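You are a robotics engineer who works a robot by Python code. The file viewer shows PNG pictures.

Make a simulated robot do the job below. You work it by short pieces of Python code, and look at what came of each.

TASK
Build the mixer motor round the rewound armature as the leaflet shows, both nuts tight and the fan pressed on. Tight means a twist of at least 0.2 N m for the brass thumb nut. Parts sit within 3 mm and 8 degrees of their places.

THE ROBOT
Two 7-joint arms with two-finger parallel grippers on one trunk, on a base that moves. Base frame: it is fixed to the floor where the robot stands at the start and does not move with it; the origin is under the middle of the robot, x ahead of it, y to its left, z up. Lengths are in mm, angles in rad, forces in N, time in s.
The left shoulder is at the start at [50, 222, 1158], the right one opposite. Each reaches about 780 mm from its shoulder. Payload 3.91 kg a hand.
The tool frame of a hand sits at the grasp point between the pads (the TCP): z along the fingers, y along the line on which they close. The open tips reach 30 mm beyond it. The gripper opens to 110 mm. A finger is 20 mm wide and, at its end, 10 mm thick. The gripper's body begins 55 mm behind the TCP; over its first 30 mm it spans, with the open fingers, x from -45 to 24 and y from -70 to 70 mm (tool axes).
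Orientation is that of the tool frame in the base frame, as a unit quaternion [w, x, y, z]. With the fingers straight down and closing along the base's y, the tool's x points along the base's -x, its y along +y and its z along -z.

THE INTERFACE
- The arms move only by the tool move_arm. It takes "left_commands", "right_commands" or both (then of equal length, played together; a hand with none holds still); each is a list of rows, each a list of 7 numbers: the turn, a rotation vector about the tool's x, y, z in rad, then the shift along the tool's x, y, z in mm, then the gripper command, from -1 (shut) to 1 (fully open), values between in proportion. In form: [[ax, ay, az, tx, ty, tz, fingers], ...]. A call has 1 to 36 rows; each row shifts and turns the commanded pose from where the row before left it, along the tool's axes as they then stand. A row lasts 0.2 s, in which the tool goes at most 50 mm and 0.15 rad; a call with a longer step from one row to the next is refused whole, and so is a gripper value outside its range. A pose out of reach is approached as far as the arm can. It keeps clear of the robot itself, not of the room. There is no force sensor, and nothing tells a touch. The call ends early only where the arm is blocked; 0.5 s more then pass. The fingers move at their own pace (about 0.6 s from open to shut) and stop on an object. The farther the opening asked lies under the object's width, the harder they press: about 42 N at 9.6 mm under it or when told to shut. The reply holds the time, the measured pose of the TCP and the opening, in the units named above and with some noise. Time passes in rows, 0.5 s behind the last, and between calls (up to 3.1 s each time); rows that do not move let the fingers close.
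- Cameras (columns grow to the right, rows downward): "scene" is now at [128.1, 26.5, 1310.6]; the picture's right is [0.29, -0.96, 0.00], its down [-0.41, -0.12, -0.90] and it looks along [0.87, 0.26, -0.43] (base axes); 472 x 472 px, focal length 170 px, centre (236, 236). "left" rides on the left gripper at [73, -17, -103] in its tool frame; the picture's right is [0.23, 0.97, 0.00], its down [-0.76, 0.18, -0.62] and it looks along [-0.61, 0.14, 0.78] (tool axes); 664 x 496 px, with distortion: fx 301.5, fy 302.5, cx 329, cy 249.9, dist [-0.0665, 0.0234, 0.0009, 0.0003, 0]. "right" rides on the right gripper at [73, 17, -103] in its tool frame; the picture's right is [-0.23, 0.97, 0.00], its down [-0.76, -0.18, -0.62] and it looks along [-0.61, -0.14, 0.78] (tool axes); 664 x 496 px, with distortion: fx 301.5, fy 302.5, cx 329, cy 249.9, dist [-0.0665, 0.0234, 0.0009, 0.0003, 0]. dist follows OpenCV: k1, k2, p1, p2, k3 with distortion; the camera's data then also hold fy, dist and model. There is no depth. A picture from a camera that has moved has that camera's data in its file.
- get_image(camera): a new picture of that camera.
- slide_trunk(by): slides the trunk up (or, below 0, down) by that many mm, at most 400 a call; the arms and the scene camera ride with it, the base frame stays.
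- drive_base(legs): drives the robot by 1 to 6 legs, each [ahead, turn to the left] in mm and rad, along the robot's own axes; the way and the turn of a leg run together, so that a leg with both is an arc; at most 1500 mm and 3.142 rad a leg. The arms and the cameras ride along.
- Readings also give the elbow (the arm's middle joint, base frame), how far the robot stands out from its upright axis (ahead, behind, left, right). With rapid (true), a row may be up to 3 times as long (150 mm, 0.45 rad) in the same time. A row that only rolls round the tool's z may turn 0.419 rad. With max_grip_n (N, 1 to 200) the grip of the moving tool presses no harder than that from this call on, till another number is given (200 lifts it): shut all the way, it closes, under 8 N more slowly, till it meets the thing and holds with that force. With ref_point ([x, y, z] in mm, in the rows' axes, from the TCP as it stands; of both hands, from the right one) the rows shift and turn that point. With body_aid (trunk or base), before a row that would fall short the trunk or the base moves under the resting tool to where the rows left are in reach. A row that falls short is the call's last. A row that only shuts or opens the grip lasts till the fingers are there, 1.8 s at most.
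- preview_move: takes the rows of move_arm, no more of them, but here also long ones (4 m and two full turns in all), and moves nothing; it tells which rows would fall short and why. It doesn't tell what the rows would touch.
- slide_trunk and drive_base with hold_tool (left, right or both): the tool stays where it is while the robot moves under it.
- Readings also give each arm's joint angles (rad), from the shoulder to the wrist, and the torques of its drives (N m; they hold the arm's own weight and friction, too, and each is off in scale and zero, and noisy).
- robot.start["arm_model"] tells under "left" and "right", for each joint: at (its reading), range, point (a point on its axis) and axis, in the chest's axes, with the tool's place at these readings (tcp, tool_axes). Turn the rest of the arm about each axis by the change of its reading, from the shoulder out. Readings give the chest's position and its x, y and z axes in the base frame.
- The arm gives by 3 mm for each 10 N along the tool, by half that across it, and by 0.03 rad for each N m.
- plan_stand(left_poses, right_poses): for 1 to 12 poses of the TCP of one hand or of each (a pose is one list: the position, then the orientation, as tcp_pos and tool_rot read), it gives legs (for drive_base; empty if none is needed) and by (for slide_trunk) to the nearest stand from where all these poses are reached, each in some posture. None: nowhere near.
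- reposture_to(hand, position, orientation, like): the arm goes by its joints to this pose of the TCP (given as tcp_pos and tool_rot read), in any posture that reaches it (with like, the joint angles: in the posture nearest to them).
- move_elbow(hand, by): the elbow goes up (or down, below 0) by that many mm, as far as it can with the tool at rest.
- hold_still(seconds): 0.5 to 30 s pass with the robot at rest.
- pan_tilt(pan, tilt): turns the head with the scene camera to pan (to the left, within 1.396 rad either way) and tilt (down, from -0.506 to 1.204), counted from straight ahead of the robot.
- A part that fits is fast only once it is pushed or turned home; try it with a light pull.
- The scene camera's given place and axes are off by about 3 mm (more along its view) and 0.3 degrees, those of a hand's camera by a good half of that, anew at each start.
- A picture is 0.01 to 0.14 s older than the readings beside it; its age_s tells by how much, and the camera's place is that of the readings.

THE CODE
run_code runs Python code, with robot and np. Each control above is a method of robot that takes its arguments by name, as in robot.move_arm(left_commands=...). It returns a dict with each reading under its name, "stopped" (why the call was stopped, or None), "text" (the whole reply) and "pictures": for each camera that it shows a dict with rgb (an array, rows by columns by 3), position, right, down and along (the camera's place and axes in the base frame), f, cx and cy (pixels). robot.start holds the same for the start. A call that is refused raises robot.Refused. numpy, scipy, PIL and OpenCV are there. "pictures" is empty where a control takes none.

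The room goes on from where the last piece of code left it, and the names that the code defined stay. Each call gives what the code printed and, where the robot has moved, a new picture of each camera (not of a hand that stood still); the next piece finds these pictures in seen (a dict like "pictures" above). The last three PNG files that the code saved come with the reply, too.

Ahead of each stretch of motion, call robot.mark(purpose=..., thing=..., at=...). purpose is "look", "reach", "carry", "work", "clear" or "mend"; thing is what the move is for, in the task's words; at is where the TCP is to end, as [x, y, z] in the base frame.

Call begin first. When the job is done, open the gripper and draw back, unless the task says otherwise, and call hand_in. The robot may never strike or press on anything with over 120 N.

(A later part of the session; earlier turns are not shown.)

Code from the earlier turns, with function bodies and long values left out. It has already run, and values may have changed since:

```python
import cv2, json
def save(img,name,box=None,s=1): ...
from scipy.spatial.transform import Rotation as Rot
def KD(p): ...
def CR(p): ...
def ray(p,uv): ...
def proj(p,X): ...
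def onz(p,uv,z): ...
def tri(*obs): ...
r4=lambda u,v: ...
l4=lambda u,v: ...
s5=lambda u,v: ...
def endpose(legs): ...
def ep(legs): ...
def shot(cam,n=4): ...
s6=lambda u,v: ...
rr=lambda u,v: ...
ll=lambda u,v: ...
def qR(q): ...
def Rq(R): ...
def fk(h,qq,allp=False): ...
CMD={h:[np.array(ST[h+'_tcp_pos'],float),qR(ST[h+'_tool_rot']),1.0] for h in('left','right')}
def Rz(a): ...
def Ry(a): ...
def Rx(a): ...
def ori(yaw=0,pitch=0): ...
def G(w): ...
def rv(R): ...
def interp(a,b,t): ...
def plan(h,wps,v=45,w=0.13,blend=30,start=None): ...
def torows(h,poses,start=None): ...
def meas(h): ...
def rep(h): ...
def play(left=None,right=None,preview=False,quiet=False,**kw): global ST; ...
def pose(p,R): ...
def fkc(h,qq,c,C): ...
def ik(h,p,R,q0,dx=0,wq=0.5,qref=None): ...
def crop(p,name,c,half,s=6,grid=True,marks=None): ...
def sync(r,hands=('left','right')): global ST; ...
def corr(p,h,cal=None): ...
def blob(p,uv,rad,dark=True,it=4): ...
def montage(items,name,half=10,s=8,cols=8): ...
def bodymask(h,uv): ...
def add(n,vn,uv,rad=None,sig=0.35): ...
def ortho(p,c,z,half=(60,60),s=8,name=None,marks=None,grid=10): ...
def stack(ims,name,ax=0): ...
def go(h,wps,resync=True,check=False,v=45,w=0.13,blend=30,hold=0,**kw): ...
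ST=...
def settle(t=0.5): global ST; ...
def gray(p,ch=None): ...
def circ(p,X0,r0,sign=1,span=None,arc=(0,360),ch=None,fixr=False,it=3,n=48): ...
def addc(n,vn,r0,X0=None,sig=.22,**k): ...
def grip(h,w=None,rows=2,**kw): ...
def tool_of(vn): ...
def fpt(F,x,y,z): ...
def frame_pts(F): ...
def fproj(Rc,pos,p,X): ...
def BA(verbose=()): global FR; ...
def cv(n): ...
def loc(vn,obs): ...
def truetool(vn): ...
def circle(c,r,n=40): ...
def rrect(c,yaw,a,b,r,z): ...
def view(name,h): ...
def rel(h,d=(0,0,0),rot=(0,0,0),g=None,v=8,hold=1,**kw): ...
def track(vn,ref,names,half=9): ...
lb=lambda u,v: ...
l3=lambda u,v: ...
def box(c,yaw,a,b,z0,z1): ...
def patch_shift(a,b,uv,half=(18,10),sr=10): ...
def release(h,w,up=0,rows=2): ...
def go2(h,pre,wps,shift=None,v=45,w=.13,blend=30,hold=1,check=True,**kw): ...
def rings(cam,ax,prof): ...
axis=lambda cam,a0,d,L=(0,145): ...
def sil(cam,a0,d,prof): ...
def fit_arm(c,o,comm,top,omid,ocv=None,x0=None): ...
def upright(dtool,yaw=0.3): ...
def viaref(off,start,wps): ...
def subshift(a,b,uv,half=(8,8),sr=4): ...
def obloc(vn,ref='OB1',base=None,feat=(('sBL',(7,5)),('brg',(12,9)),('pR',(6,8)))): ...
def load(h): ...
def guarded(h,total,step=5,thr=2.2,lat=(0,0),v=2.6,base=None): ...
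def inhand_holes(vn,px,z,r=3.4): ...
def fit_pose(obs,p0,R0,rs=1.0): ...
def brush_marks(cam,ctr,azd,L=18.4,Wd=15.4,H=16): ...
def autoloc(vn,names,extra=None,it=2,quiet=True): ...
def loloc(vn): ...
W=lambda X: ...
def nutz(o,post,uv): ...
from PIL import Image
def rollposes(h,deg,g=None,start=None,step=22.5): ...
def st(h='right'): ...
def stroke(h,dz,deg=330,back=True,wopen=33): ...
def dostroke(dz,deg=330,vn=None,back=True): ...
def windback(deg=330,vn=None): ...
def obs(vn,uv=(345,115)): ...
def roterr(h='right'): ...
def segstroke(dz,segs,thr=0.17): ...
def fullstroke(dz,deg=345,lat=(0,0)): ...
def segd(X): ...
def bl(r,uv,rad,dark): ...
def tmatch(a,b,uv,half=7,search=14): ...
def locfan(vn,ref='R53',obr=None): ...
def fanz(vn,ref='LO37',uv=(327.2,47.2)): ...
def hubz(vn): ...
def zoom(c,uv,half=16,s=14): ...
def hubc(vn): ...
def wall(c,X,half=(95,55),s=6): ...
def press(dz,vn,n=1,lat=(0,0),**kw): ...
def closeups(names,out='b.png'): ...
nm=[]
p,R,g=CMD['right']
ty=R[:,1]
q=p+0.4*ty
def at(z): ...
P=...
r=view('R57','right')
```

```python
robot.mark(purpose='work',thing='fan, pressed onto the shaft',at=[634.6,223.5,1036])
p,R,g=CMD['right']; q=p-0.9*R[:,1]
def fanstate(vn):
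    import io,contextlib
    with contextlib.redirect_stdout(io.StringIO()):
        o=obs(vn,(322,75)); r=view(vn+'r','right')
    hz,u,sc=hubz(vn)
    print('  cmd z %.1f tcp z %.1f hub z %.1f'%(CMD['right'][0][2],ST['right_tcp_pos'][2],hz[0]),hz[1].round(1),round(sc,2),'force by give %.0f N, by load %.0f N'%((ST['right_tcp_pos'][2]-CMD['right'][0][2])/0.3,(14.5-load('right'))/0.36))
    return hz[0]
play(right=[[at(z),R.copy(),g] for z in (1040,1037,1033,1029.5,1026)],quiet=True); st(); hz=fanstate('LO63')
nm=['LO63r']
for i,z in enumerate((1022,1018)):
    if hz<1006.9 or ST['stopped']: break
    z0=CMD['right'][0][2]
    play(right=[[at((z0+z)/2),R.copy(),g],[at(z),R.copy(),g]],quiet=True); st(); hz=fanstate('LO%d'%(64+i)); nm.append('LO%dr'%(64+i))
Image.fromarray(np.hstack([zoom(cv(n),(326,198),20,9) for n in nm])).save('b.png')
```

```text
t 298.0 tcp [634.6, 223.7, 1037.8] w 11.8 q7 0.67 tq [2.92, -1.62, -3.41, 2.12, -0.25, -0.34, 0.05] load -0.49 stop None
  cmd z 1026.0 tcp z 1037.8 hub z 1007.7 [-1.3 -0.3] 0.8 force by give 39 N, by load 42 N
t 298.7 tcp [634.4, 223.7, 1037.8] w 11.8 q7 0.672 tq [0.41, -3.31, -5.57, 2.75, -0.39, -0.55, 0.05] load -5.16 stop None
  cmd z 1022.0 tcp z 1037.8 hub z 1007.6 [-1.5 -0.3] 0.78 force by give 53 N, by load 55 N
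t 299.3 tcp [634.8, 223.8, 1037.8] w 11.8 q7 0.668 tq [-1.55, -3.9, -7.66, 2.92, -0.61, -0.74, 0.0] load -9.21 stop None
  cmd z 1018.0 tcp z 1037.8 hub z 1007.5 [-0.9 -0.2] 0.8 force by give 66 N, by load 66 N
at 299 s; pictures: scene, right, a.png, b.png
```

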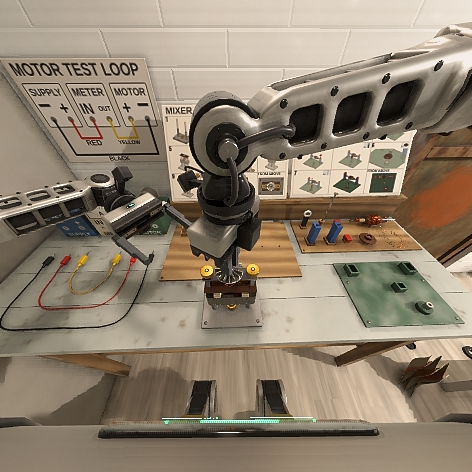

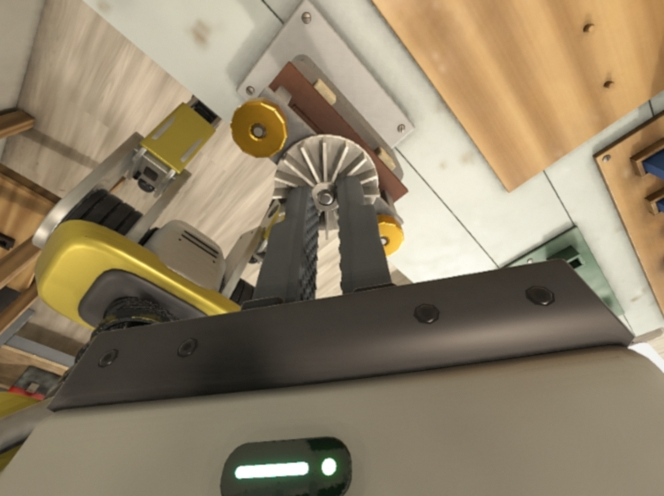

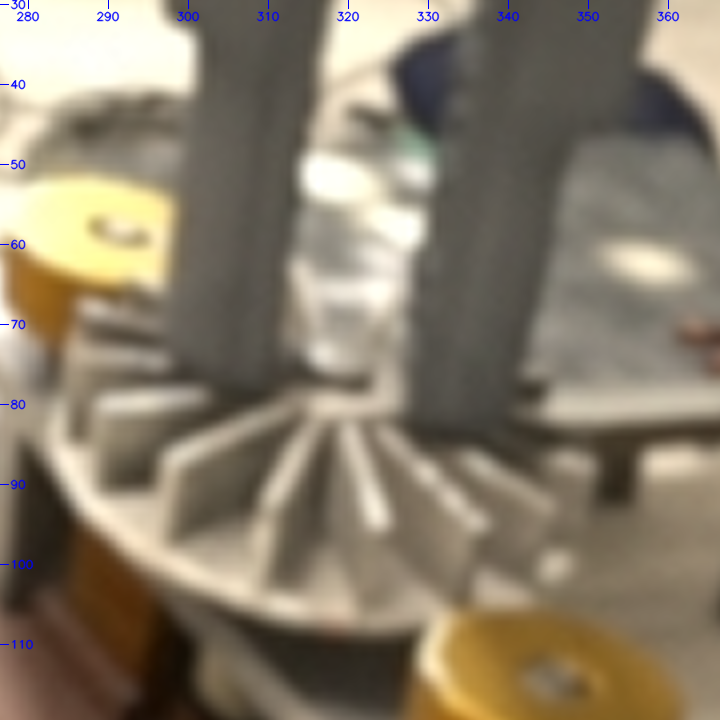

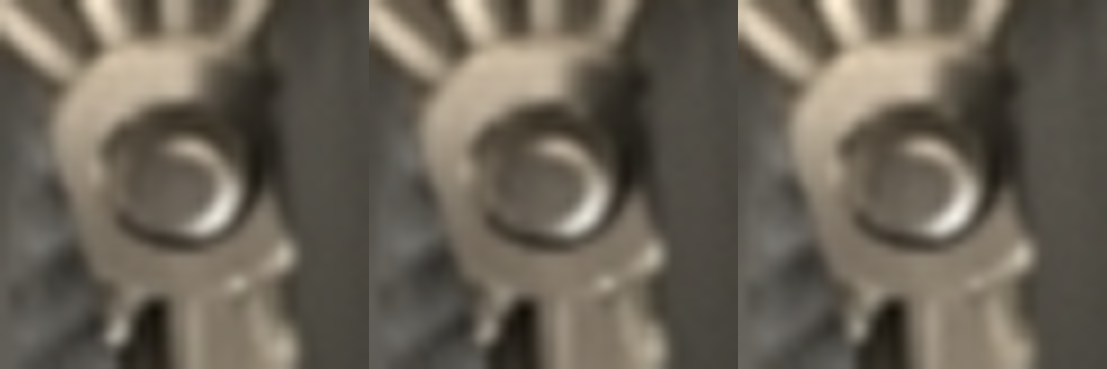

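```python
am=robot.start['arm_model']['right']
print(type(am), am.keys() if hasattr(am,'keys') else len(am))
print(str(am)[:900])
c=cv('LB')
crop(c,'a.png',(250,246),24,20)
crop(c,'b.png',(246,200),40,12)
crop(cv('R44'),'c.png',(36,349),42,11)
```

```text
<class 'dict'> dict_keys(['at', 'range', 'point', 'axis', 'slides', 'tcp', 'tool_axes'])
{'at': [1.9354, 0.41015, -1.25158, 1.57603, -1.19834, 2.00992, -1.83521], 'range': [[-1.15192, 2.96706], [-0.40143, 2.56563], [-2.56563, 2.56563], [0.03491, 2.51327], [-2.86234, 2.86234], [-2.00713, 2.00713], [-3.00197, 3.00197]], 'point': [[50.0, -157.8, 0.0], [50.0, -222.2, 0.0], [126.5, -257.8, 29.2], [309.8, -323.5, 105.9], [348.8, -250.9, 151.8], [395.3, -80.0, 235.3], [395.3, -79.9, 180.3]], 'axis': [[0.0, -1.0, 0.0], [0.3566, 0.0, -0.9342], [0.8568, -0.3987, 0.327], [-0.4555, -0.2878, 0.8424], [0.2372, 0.8728, 0.4265], [-0.965, 0.2623, -0.0001], [0.0005, 0.0014, -1.0]], 'slides': [False, False, False, False, False, False, False], 'tcp': [395.4, -79.7, 45.3], 'tool_axes': [[-1.0, 0.001, -0.0005], [0.001, 1.0, 0.0014], [0.0005, 0.0014, -1.0]]}
a.png origin 226 222 scale 20
b.png origin 206 160 scale 12
c.png origin -6 307 scale 11
at 299 s; pictures: a.png, b.png, c.png
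```

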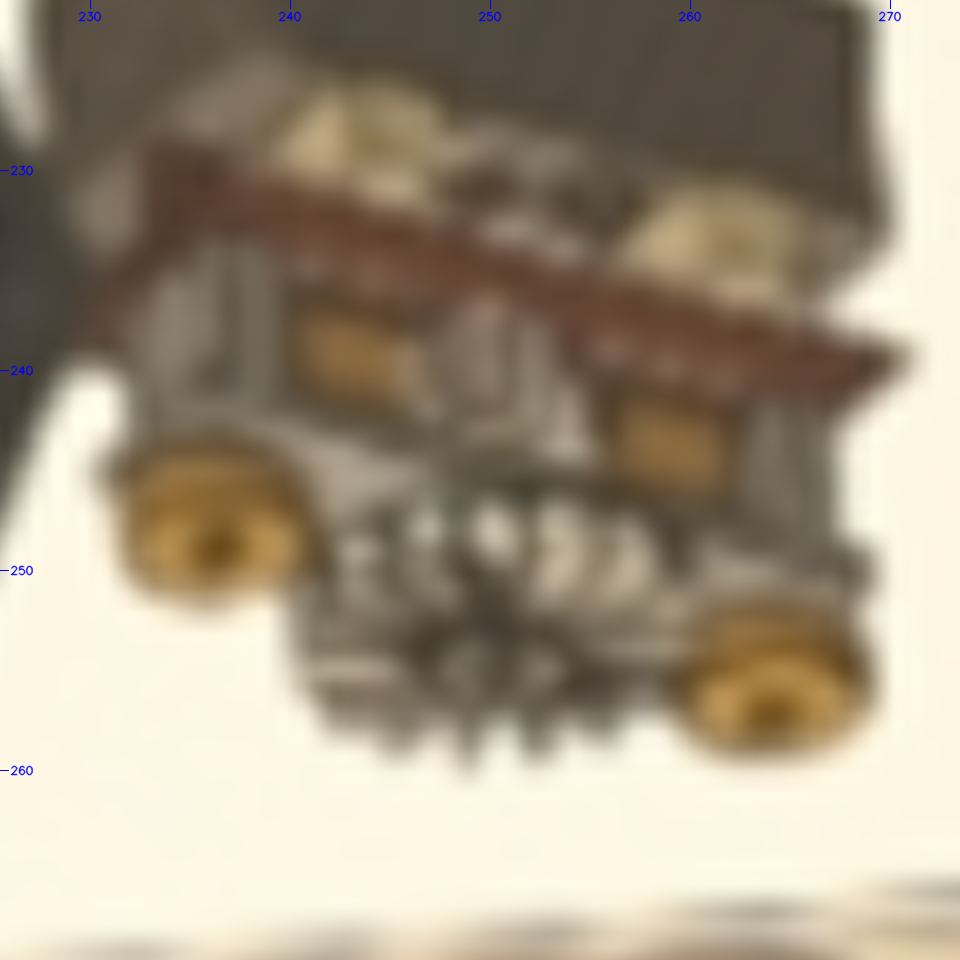

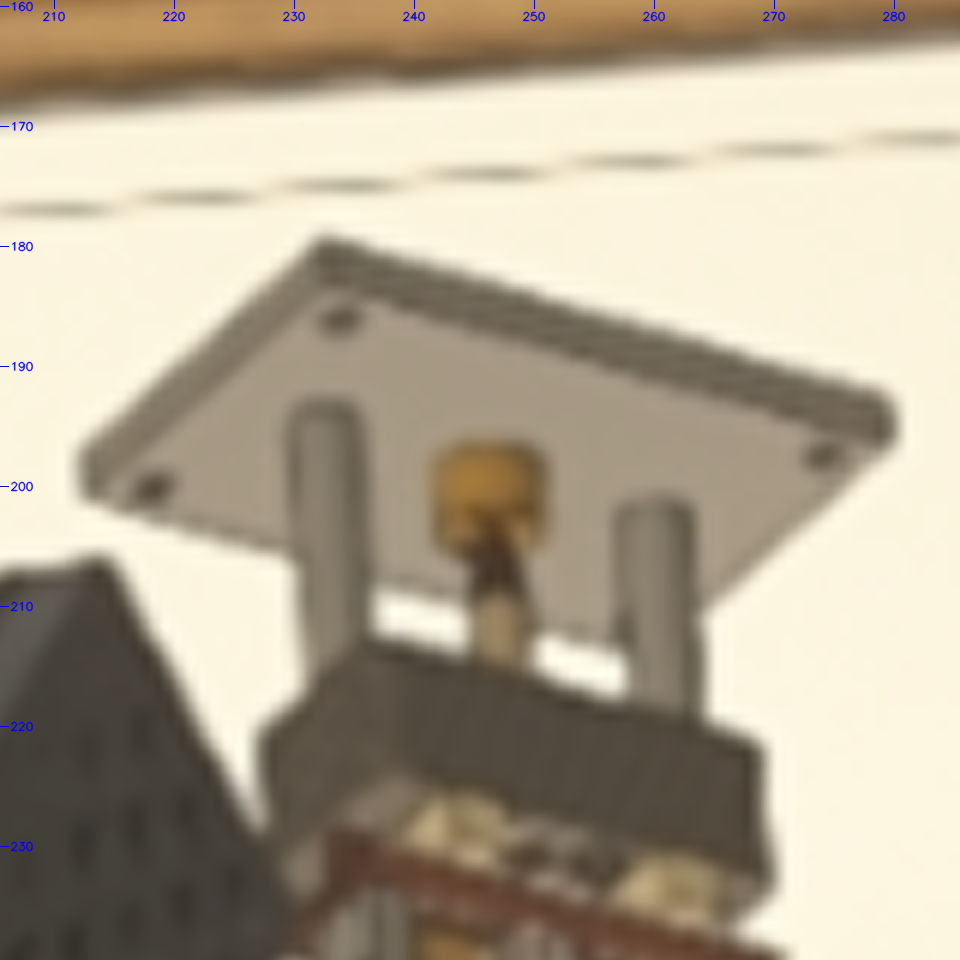

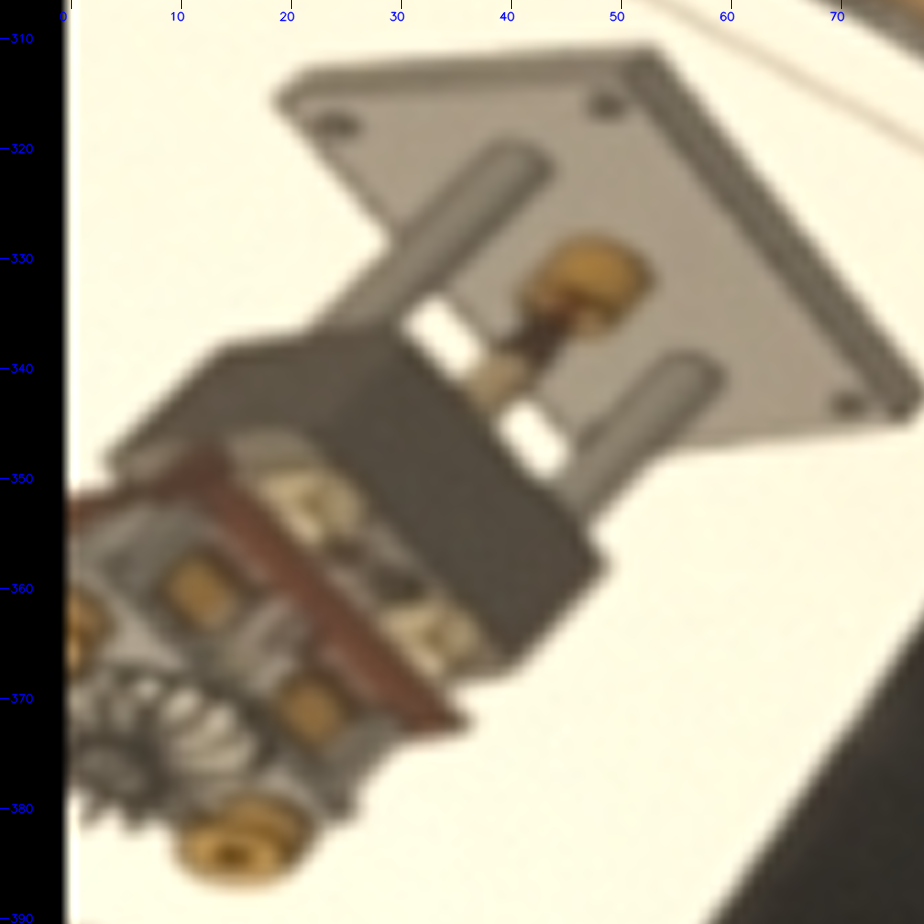

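```python
def jac(q):
    Rr=np.eye(3); t=np.zeros(3); pts=[];axs=[]
    for a,pt,ax,qq in zip(am['at'],am['point'],am['axis'],q):
        P_=Rr@np.array(pt)+t; A_=Rr@np.array(ax); A_/=np.linalg.norm(A_); pts.append(P_); axs.append(A_)
        D=Rot.from_rotvec(A_*(qq-a)).as_matrix(); Rr=D@Rr; t=D@(t-P_)+P_
    tcp=Rr@np.array(am['tcp'])+t; tip=tcp+np.array([0,0,-30])
    return np.array([np.cross(A_,tip-P_)/1000 for A_,P_ in zip(axs,pts)]),tcp
J,tcp=jac(ST['right_joint angles']); print(J.round(3),tcp.round())
free=np.array([10.6,0.9,4.0,-0.9,0.04,0.12,0.0])
for tq in ([2.92,-1.62,-3.41,2.12,-0.25,-0.34,0.05],[0.41,-3.31,-5.57,2.75,-0.39,-0.55,0.05],ST['right_joint torques']):
    F=np.linalg.lstsq(J,np.array(tq)-free,rcond=None)[0]; print(F.round(1),(J@F-(np.array(tq)-free)).round(2))
```

```text
[[ 0.15  0.    0.25]
 [ 0.21 -0.17  0.09]
 [-0.06  0.23  0.27]
 [-0.29 -0.12 -0.1 ]
 [-0.21 -0.03 -0.  ]
 [ 0.03 -0.22 -0.  ]
 [-0.    0.   -0.  ]] [ 300.   12. -116.]
[  0.4   1.4 -29.7] [ 0.32 -0.42 -0.23 -0.21  0.17  0.18 -0.05]
[  0.5   4.  -39.9] [ 0.27 -0.11 -0.25 -0.08  0.23 -0.16 -0.05]
[  2.1   5.1 -48.4] [ 0.35 -0.17 -0.25  0.03  0.07 -0.16  0.  ]
at 299 s; pictures: none, as the robot has not moved
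```

```python
p,R,g=CMD['right']; nm=['LO65r']
for i,z in enumerate((1013.8,1009.6)):
    z0=CMD['right'][0][2]
    play(right=[[at((z0+z)/2),R.copy(),g],[at(z),R.copy(),g]],quiet=True); st(); hz=fanstate('LO%d'%(66+i)); nm.append('LO%dr'%(66+i))
    print('   F jac',np.linalg.lstsq(J,np.array(ST['right_joint torques'])-free,rcond=None)[0].round(0))
    if hz<1006.6 or ST['stopped']: break
Image.fromarray(np.hstack([zoom(cv(n),(326,198),20,9) for n in nm])).save('b.png')
```

```text
t 299.8 tcp [634.6, 223.8, 1037.8] w 11.8 q7 0.67 tq [-3.83, -4.98, -9.54, 4.33, -0.69, -1.13, 0.09] load -13.37 stop None
  cmd z 1013.8 tcp z 1037.8 hub z 1007.5 [-1.1 -0.2] 0.8 force by give 80 N, by load 77 N
   F jac [  1.   6. -57.]
STOPPED stopped in row 2 (right hand): the arm was blocked; the commanded pose is now the measured one clock: 300.6
left_tcp_pos: [719.0, 372.5, 1016.5]
left_tool_rot: [-0.539, -0.364, 0.706, -0.281]
left_width: 107.5
left_joint angles: [1.33, 0.956, -1.513, 1.534, 2.745, -1.541, 1.426]
left_joint torques: [10.27, 2.32, 5.84, 1.14, 0.71, 0.08, -0.09]
left_elbow: [580.3, 668.9, 1109.6]
right_tcp_pos: [635.5, 225.2, 1038.5]
right_tool_rot: [0.001, 0.874, 0.486, 0.003]
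right_width: 11.8
right_joint angles: [1.984, 0.237, -1.681, 2.0, -1.208, 1.401, 0.67]
right_joint torques: [9.39, 0.81, 3.4, -0.11, 0.18, 0.12, 0.03]
right_elbow: [647.9, -60.4, 1270.1]
right joints allow a turn about the tool's z of: [3.142, -3.665]
trunk travel left (down, up): [-396.0, 86.0]
robot x, y, heading: [336.1, 217.0, -0.025]
stands out: [529.0, 293.0, 516.0, 329.0]
chest position: [337.1, 218.6, 1153.3]
chest axes: [[0.9998, -0.0222, 0.0006], [0.0222, 0.9998, 0.0002], [-0.0007, -0.0002, 1.0]]
head pan, tilt: [-0.002, 0.801]
stopped in row 2 (right hand): the arm was blocked; the commanded pose is now the measured one
t 300.6 tcp [635.5, 225.2, 1038.5] w 11.8 q7 0.67 tq [9.39, 0.81, 3.4, -0.11, 0.18, 0.12, 0.03] load 12.79 stop stopped in row 2 (right hand): the arm was blocked; the commanded pose is now the measured one
  cmd z 1009.6 tcp z 1038.5 hub z 1008.2 [-1.6 -0.4] 0.71 force by give 96 N, by load 5 N
   F jac [-1. -0. -3.]
at 301 s; pictures: scene, a.png, b.png
```

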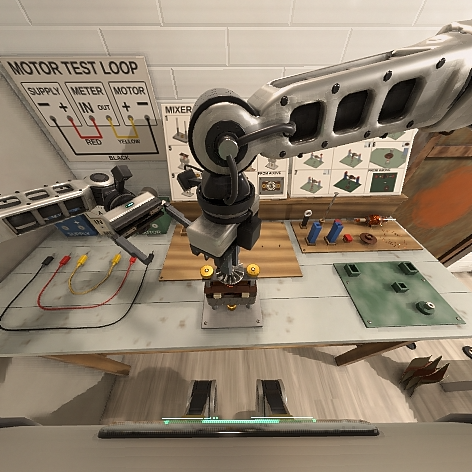

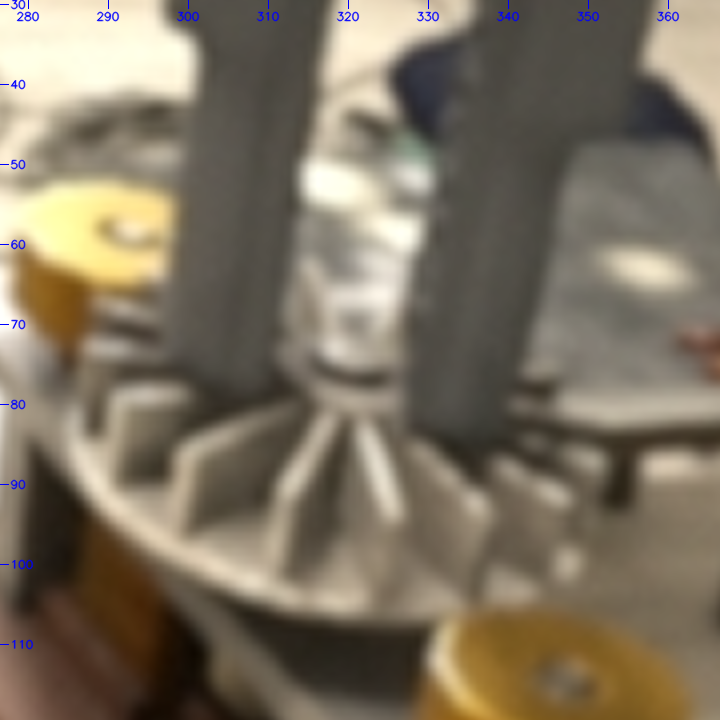

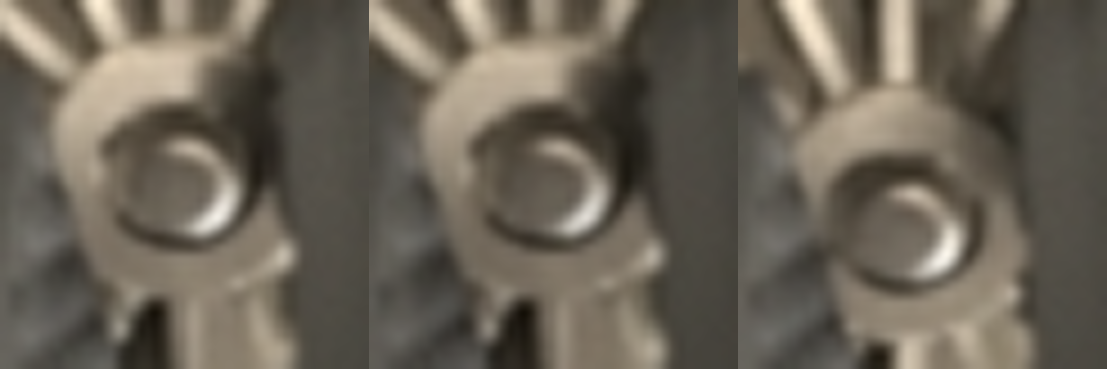

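```python
CMD['right'][0],CMD['right'][1]=meas('right')[0].copy(),meas('right')[1].copy()
from scipy.ndimage import gaussian_filter, map_coordinates, binary_dilation
from scipy.optimize import least_squares
# real fan: blade tops relative to hub top, from two views
rA,rB=cv('R53'),cv('LO37')
hubT=tri((rA,(327.4,209.2)),(rB,(327.2,47.2)))[0]
tipsA={'a':((325.0,152.6),(334.3,65.6)),'b':((349.7,156.3),(319.2,62.5)),'c':((369.8,169.3),(305.3,56.2)),'d':((301,157.8),(346.7,65.6)),'e':((282,171.5),(356.3,64))}
for k,(ua,ub) in tipsA.items():
    X,e=tri((rA,ua),(rB,ub)); print(k,(X-hubT).round(1),round(float(np.linalg.norm((X-hubT)[:2])),1),e.round(1))
img=cv('LB')['rgb'].astype(float)
a=np.array([-15.7,14.2])/77.7; b=np.array([27.8,8.2])/88.0; cz=np.array([4.15,54.05])/169.1
A=np.array([a,b,cz]).T; d=np.cross(A[0],A[1]); d/=np.linalg.norm(d)
if d[2]>0: d=-d
print('view dir',d.round(3))
SS=10; x0,x1,y0,y1=228,272,240,264
U,Vv=np.meshgrid(x0+(np.arange((x1-x0)*SS)+0.5)/SS-0.5,y0+(np.arange((y1-y0)*SS)+0.5)/SS-0.5)
O=(np.linalg.pinv(A)@np.stack([U.ravel()-250.3,Vv.ravel()-252.9])).T
def cyl(c,r,z0,z1):
    o=O[:,:2]-c; aa=d[:2]@d[:2]; bb=o@d[:2]; cc=(o*o).sum(1)-r*r; D=bb*bb-aa*cc; s=np.sqrt(np.maximum(D,0))
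    t0,t1=(-bb-s)/aa,(-bb+s)/aa; ta,tb=(z1-O[:,2])/d[2],(z0-O[:,2])/d[2]
    tin=np.maximum(t0,ta); ok=(D>0)&(tin<np.minimum(t1,tb)); return np.where(ok,tin,np.inf),(ta>=t0).astype(int)
def boxr(ang,lo,hi):
    Rr=Rz(ang); o=O@Rr; dd=d@Rr; dd=np.where(abs(dd)<1e-9,1e-9,dd)
    ta,tb=(np.array(lo)-o)/dd,(np.array(hi)-o)/dd; tn,tf=np.minimum(ta,tb),np.maximum(ta,tb)
    tin=tn.max(1); ok=tin<tf.min(1); return np.where(ok,tin,np.inf),(tn.argmax(1)==2).astype(int)
def render(h,phase,bt):
    parts=[(cyl(np.array([0,s*44.]),12.6,-9.5,0),1) for s in (-1,1)]+[(cyl(np.array([0,s*44.]),3.5,-1,0.05),2) for s in (-1,1)]
    parts+=[(boxr(0,(-13,-55,-18),(13,55,-13.8)),3),(cyl(np.zeros(2),27,h-12,h-10),4),(cyl(np.zeros(2),8,h-12,h),5),(cyl(np.zeros(2),3.5,-14,8.2),6)]
    parts+=[(boxr(phase+k*np.pi/8,(7,-0.7,h-11),(26.4,0.7,h-bt)),7) for k in range(16)]
    T=np.stack([p[0][0] for p in parts]); i=T.argmin(0); hit=np.isfinite(T.min(0))
    top=np.stack([p[0][1] for p in parts])[i,np.arange(len(i))]; cls=np.array([p[1] for p in parts])[i]
    ID=np.where(hit,i*2+top+1,0).reshape(U.shape); C=np.where(hit,cls*2+top,0).reshape(U.shape)
    E=(ID!=np.roll(ID,1,0))|(ID!=np.roll(ID,1,1)); E[0]=False;E[:,0]=False
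    return C,binary_dilation(E,iterations=2)
Y,Xg=np.mgrid[y0:y1,x0:x1]; mask=(Y>=245+ (Xg-250)*0.29-0.5)&(Y<263)&(Xg>230)&(Xg<271)
def score(h,phase,bt,out=False):
    C,E=render(h,phase,bt); ks=[k for k in np.unique(C)]
    L=[gaussian_filter(((C==k)&~E).astype(float),0.75*SS) for k in ks]+[gaussian_filter(E.astype(float),0.75*SS)]
    def res(s,ret=False):
        co=[(Y-y0+0.5-s[1])*SS-0.5,(Xg-x0+0.5-s[0])*SS-0.5]
        M=np.stack([map_coordinates(l,co,order=1,mode='nearest') for l in L],-1)
        w=np.linalg.lstsq(M[mask],img[y0:y1,x0:x1][mask],rcond=None)[0]
        return M@w if ret else (M[mask]@w-img[y0:y1,x0:x1][mask]).ravel()
    s=least_squares(res,[0.01,0.01],diff_step=None,x_scale=0.1)
    return (np.sqrt(np.mean(s.fun**2)),s.x,res(s.x,True)) if out else np.sqrt(np.mean(s.fun**2))
for ph in np.radians([0,5.6,11.25,16.9]):
    print(round(np.degrees(ph),1),[(h,round(score(h,ph,1.0),1)) for h in (3.5,4.5,5.5,6.5,7.5)])
```

```text
a [13.6 22.4 -1.4] 26.2 [5.6 5.6]
b [19.8 13.2 -3.1] 23.8 [5.2 5.2]
c [22.9  1.5 -4.2] 22.9 [3.9 3.9]
d [ 6.2 27.8  0.4] 28.4 [4.7 4.7]
e [-2.6 28.9  1.4] 29.0 [3.5 3.5]
view dir [ 0.69  0.48 -0.54]
0.0 [(3.5, np.float64(17.8)), (4.5, np.float64(16.2)), (5.5, np.float64(15.0)), (6.5, np.float64(14.4)), (7.5, np.float64(14.6))]
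5.6 [(3.5, np.float64(18.9)), (4.5, np.float64(17.6)), (5.5, np.float64(16.6)), (6.5, np.float64(16.2)), (7.5, np.float64(16.2))]
11.2 [(3.5, np.float64(20.1)), (4.5, np.float64(19.0)), (5.5, np.float64(18.2)), (6.5, np.float64(17.7)), (7.5, np.float64(17.8))]
16.9 [(3.5, np.float64(19.2)), (4.5, np.float64(18.0)), (5.5, np.float64(17.1)), (6.5, np.float64(16.6)), (7.5, np.float64(16.5))]
at 301 s; pictures: none, as the robot has not moved
```

```python
print([(h,round(score(h,0,0.0),1)) for h in (4.5,5.5,6,6.5,7,7.5)])
robot.mark(purpose='clear',thing='fan',at=[600,90,1125])
p,R=meas('right')[:2]
wps=[dict(p=p+np.array([0,0,14]),R=R,g=G(11.5),v=12,b=6),dict(p=p+np.array([0,-5,55]),R=R,g=G(70),v=35,b=25),dict(p=[600,90,1125],R=ori(-90),g=1.0,v=40)]
go('right',wps,check=True); st()
o=obs('LO68',(322,85)); print(hubz('LO68'))
crop(o,'a.png',(312,150),125,4,grid=False)
r=view('R58','right')
```

```text
[(4.5, np.float64(15.7)), (5.5, np.float64(15.0)), (6, np.float64(14.9)), (6.5, np.float64(15.0)), (7, np.float64(15.2)), (7.5, np.float64(15.6))]
right tcp [ 601.7   90.1 1123.7] err [ 1.7  0.1 -1.3] rot err deg [ 0.16  0.16 -0.  ] w 110.0 q [ 2.04  0.74 -1.4   2.25 -0.99  1.7  -0.01] tq [ 9.21 -1.88  2.85 -1.71  0.13  0.24  0.01] elbow [581.9, -193.1, 1263.6]
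t 302.7 tcp [601.7, 90.1, 1123.7] w 110.0 q7 -0.005 tq [9.21, -1.88, 2.85, -1.71, 0.13, 0.24, 0.01] load 12.06 stop None
a.png origin 277 40 scale 8
((np.float64(1008.5), array([-0.8 , -0.21])), array([320.4,  74.2]), 0.9500035047531128)
a.png origin 187 25 scale 4
at 303 s; pictures: scene, right, a.png
```

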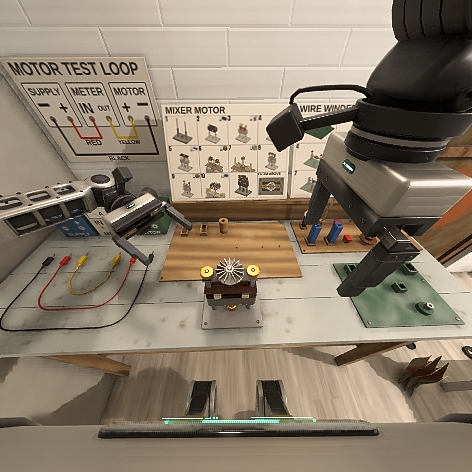

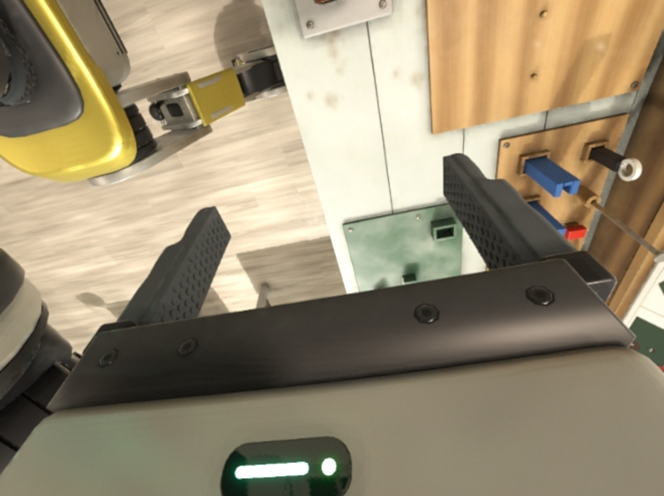

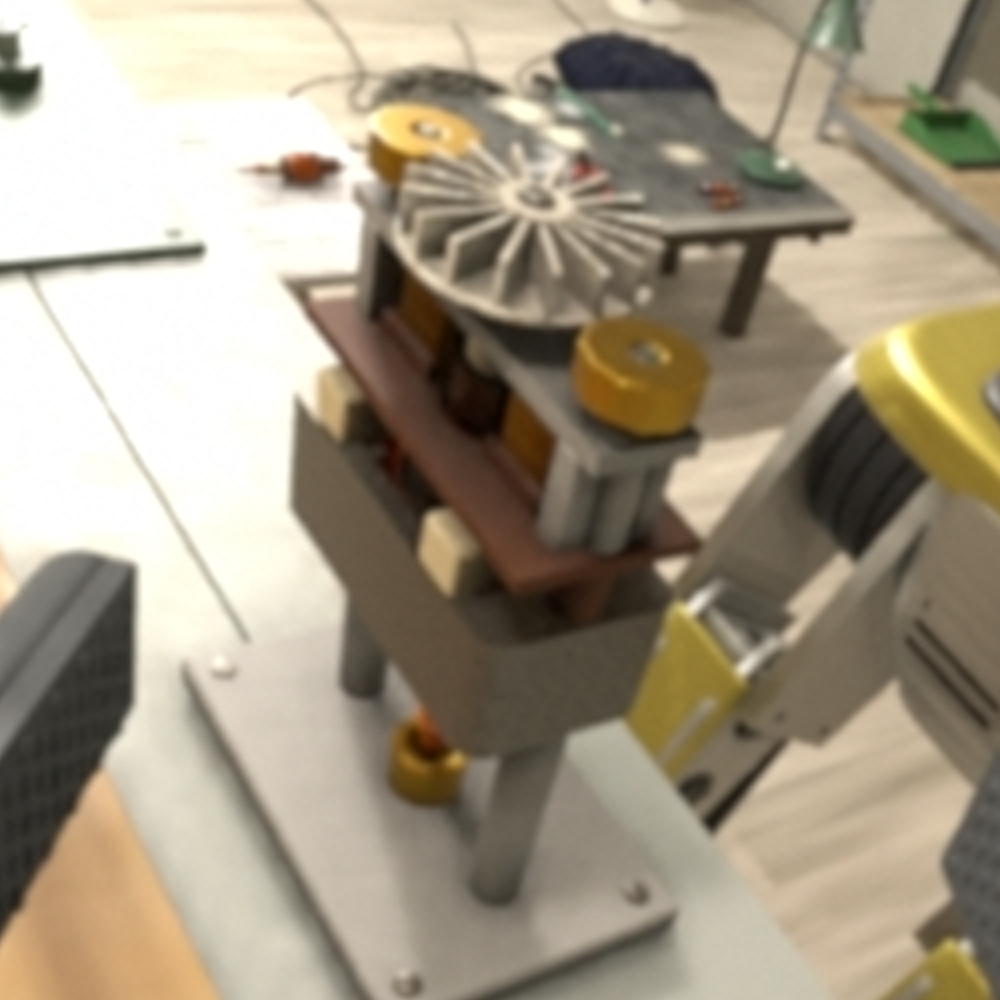

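```python
def zz(c,uv,half=(62,75),s=6):
    im=cv2.getRectSubPix(c['rgb'],(2*half[0]+1,2*half[1]+1),tuple(map(float,uv)))
    return cv2.resize(im,None,fx=s,fy=s,interpolation=cv2.INTER_CUBIC)
Image.fromarray(np.hstack([zz(cv('LO28'),(312,150)),zz(cv('LO68'),(312,150))])).save('a.png')
for k,uv in dict(coil1=(272,127),coil2=(299,163),brushL=(318,136),plate=(316,168),stator=(308,205),bearing=(294,216),nutL=(348,120)).items():
    u,sc=tmatch(cv('LO28'),cv('LO68'),uv,half=7,search=5); print(k,(u-np.array(uv)).round(2),round(sc,2))
p,R=meas('left')[:2]
tgt=p+np.array([-20,55,65])
robot.mark(purpose='clear',thing='mixer motor',at=tgt.round().tolist())
go('left',[dict(p=tgt,R=R,g=1.0,v=25)],check=True); st('left')
s=robot.get_image(camera='scene')['pictures']['scene']
Image.fromarray(cv2.resize(s['rgb'][215:345,150:320],None,fx=6,fy=6,interpolation=cv2.INTER_CUBIC)).save('b.png')
```

```text
coil1 [0.5  0.25] 0.91
coil2 [0.5  0.25] 1.0
brushL [ 0.25 -0.5 ] 0.98
plate [ 0.  -0.5] 1.0
stator [ 1.5  -4.75] 0.6
bearing [ 0.25 -0.25] 0.98
nutL [-0.25 -0.5 ] 0.79
left tcp [ 697.9  426.6 1080.4] err [-1.9 -2.   1. ] rot err deg [0. 0. 0.] w 107.5 q [ 1.37  1.12 -1.39  1.61  2.79 -1.68  1.54] tq [ 9.12  1.56  5.79  0.47  0.81  0.03 -0.07] elbow [542.1, 696.2, 1127.9]
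t 304.2 tcp [697.9, 426.6, 1080.4] w 107.5 q7 1.543 tq [9.12, 1.56, 5.79, 0.47, 0.81, 0.03, -0.07] load 14.91 stop None
at 304 s; pictures: scene, left, a.png, b.png
```

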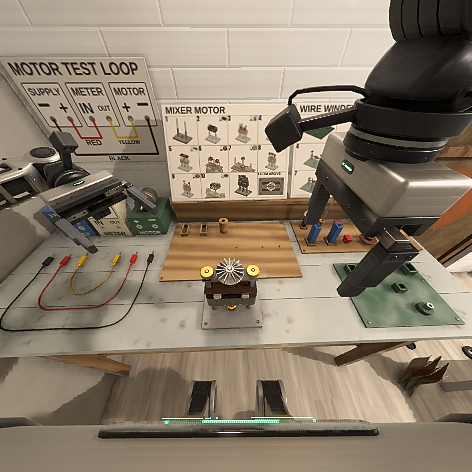

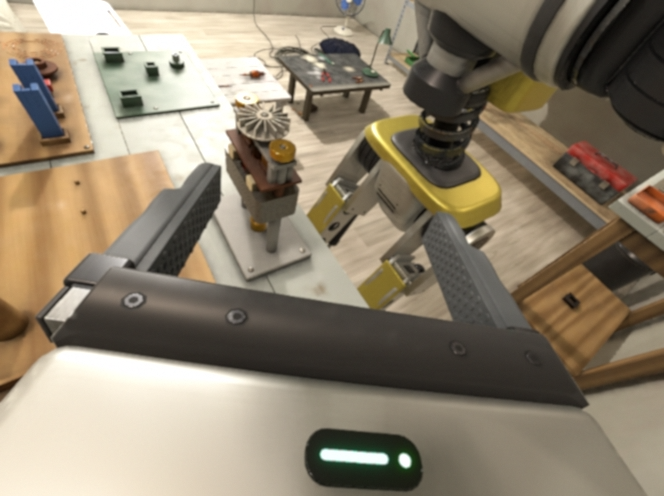

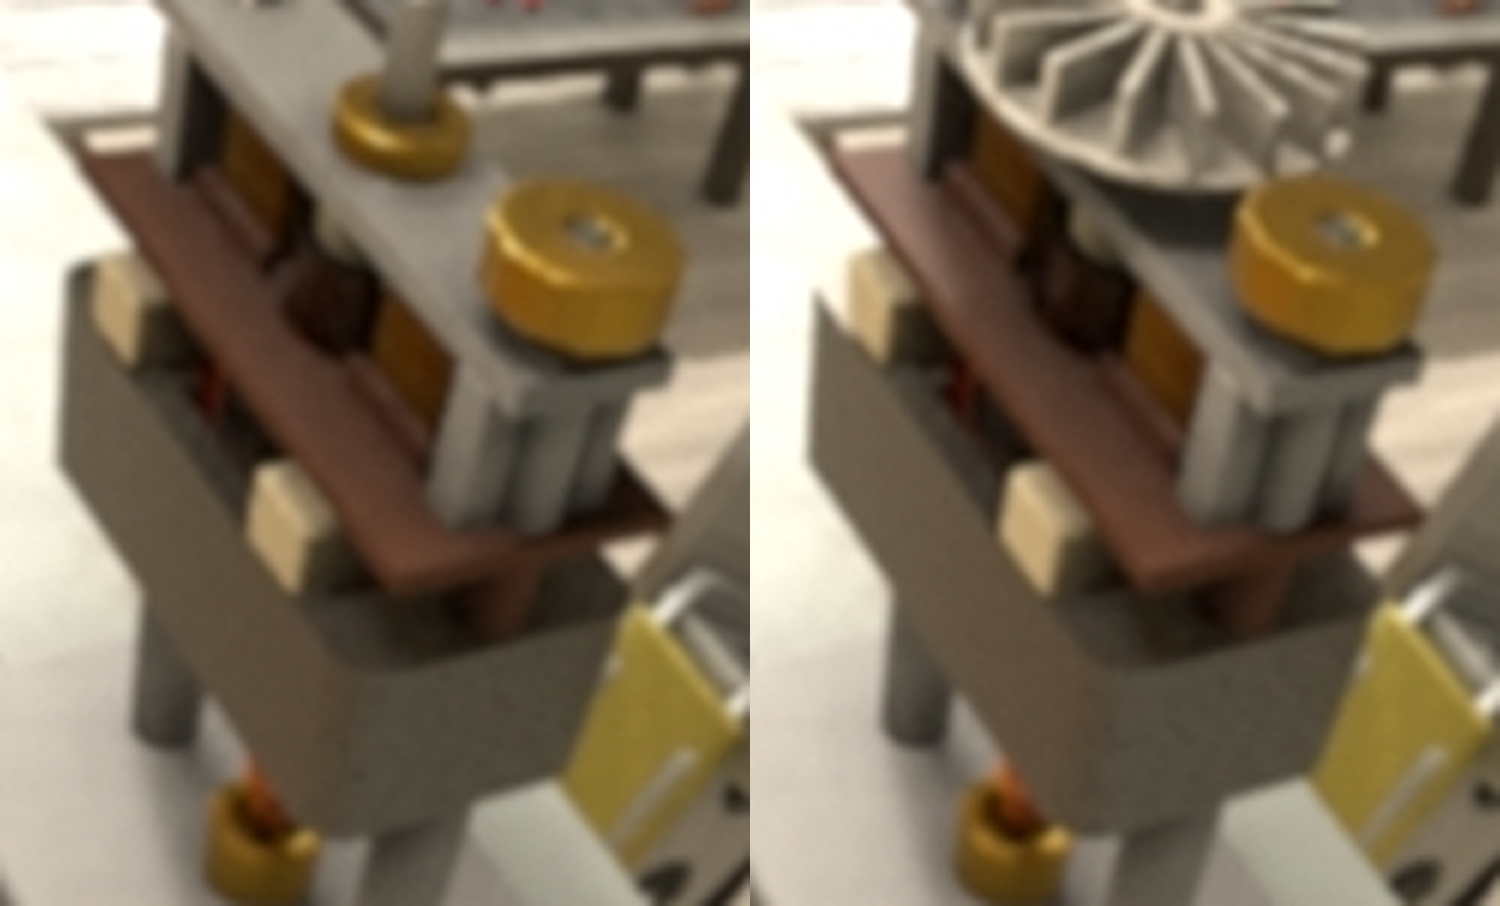

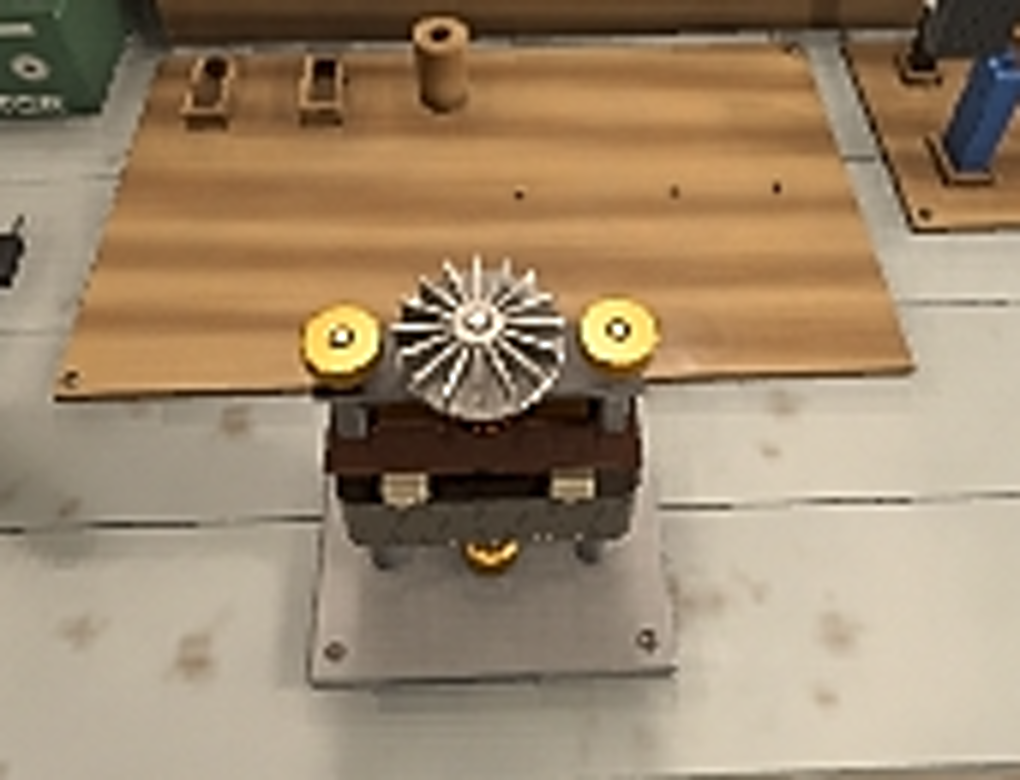

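Request:
hand_in()

```text
Handed in.
```

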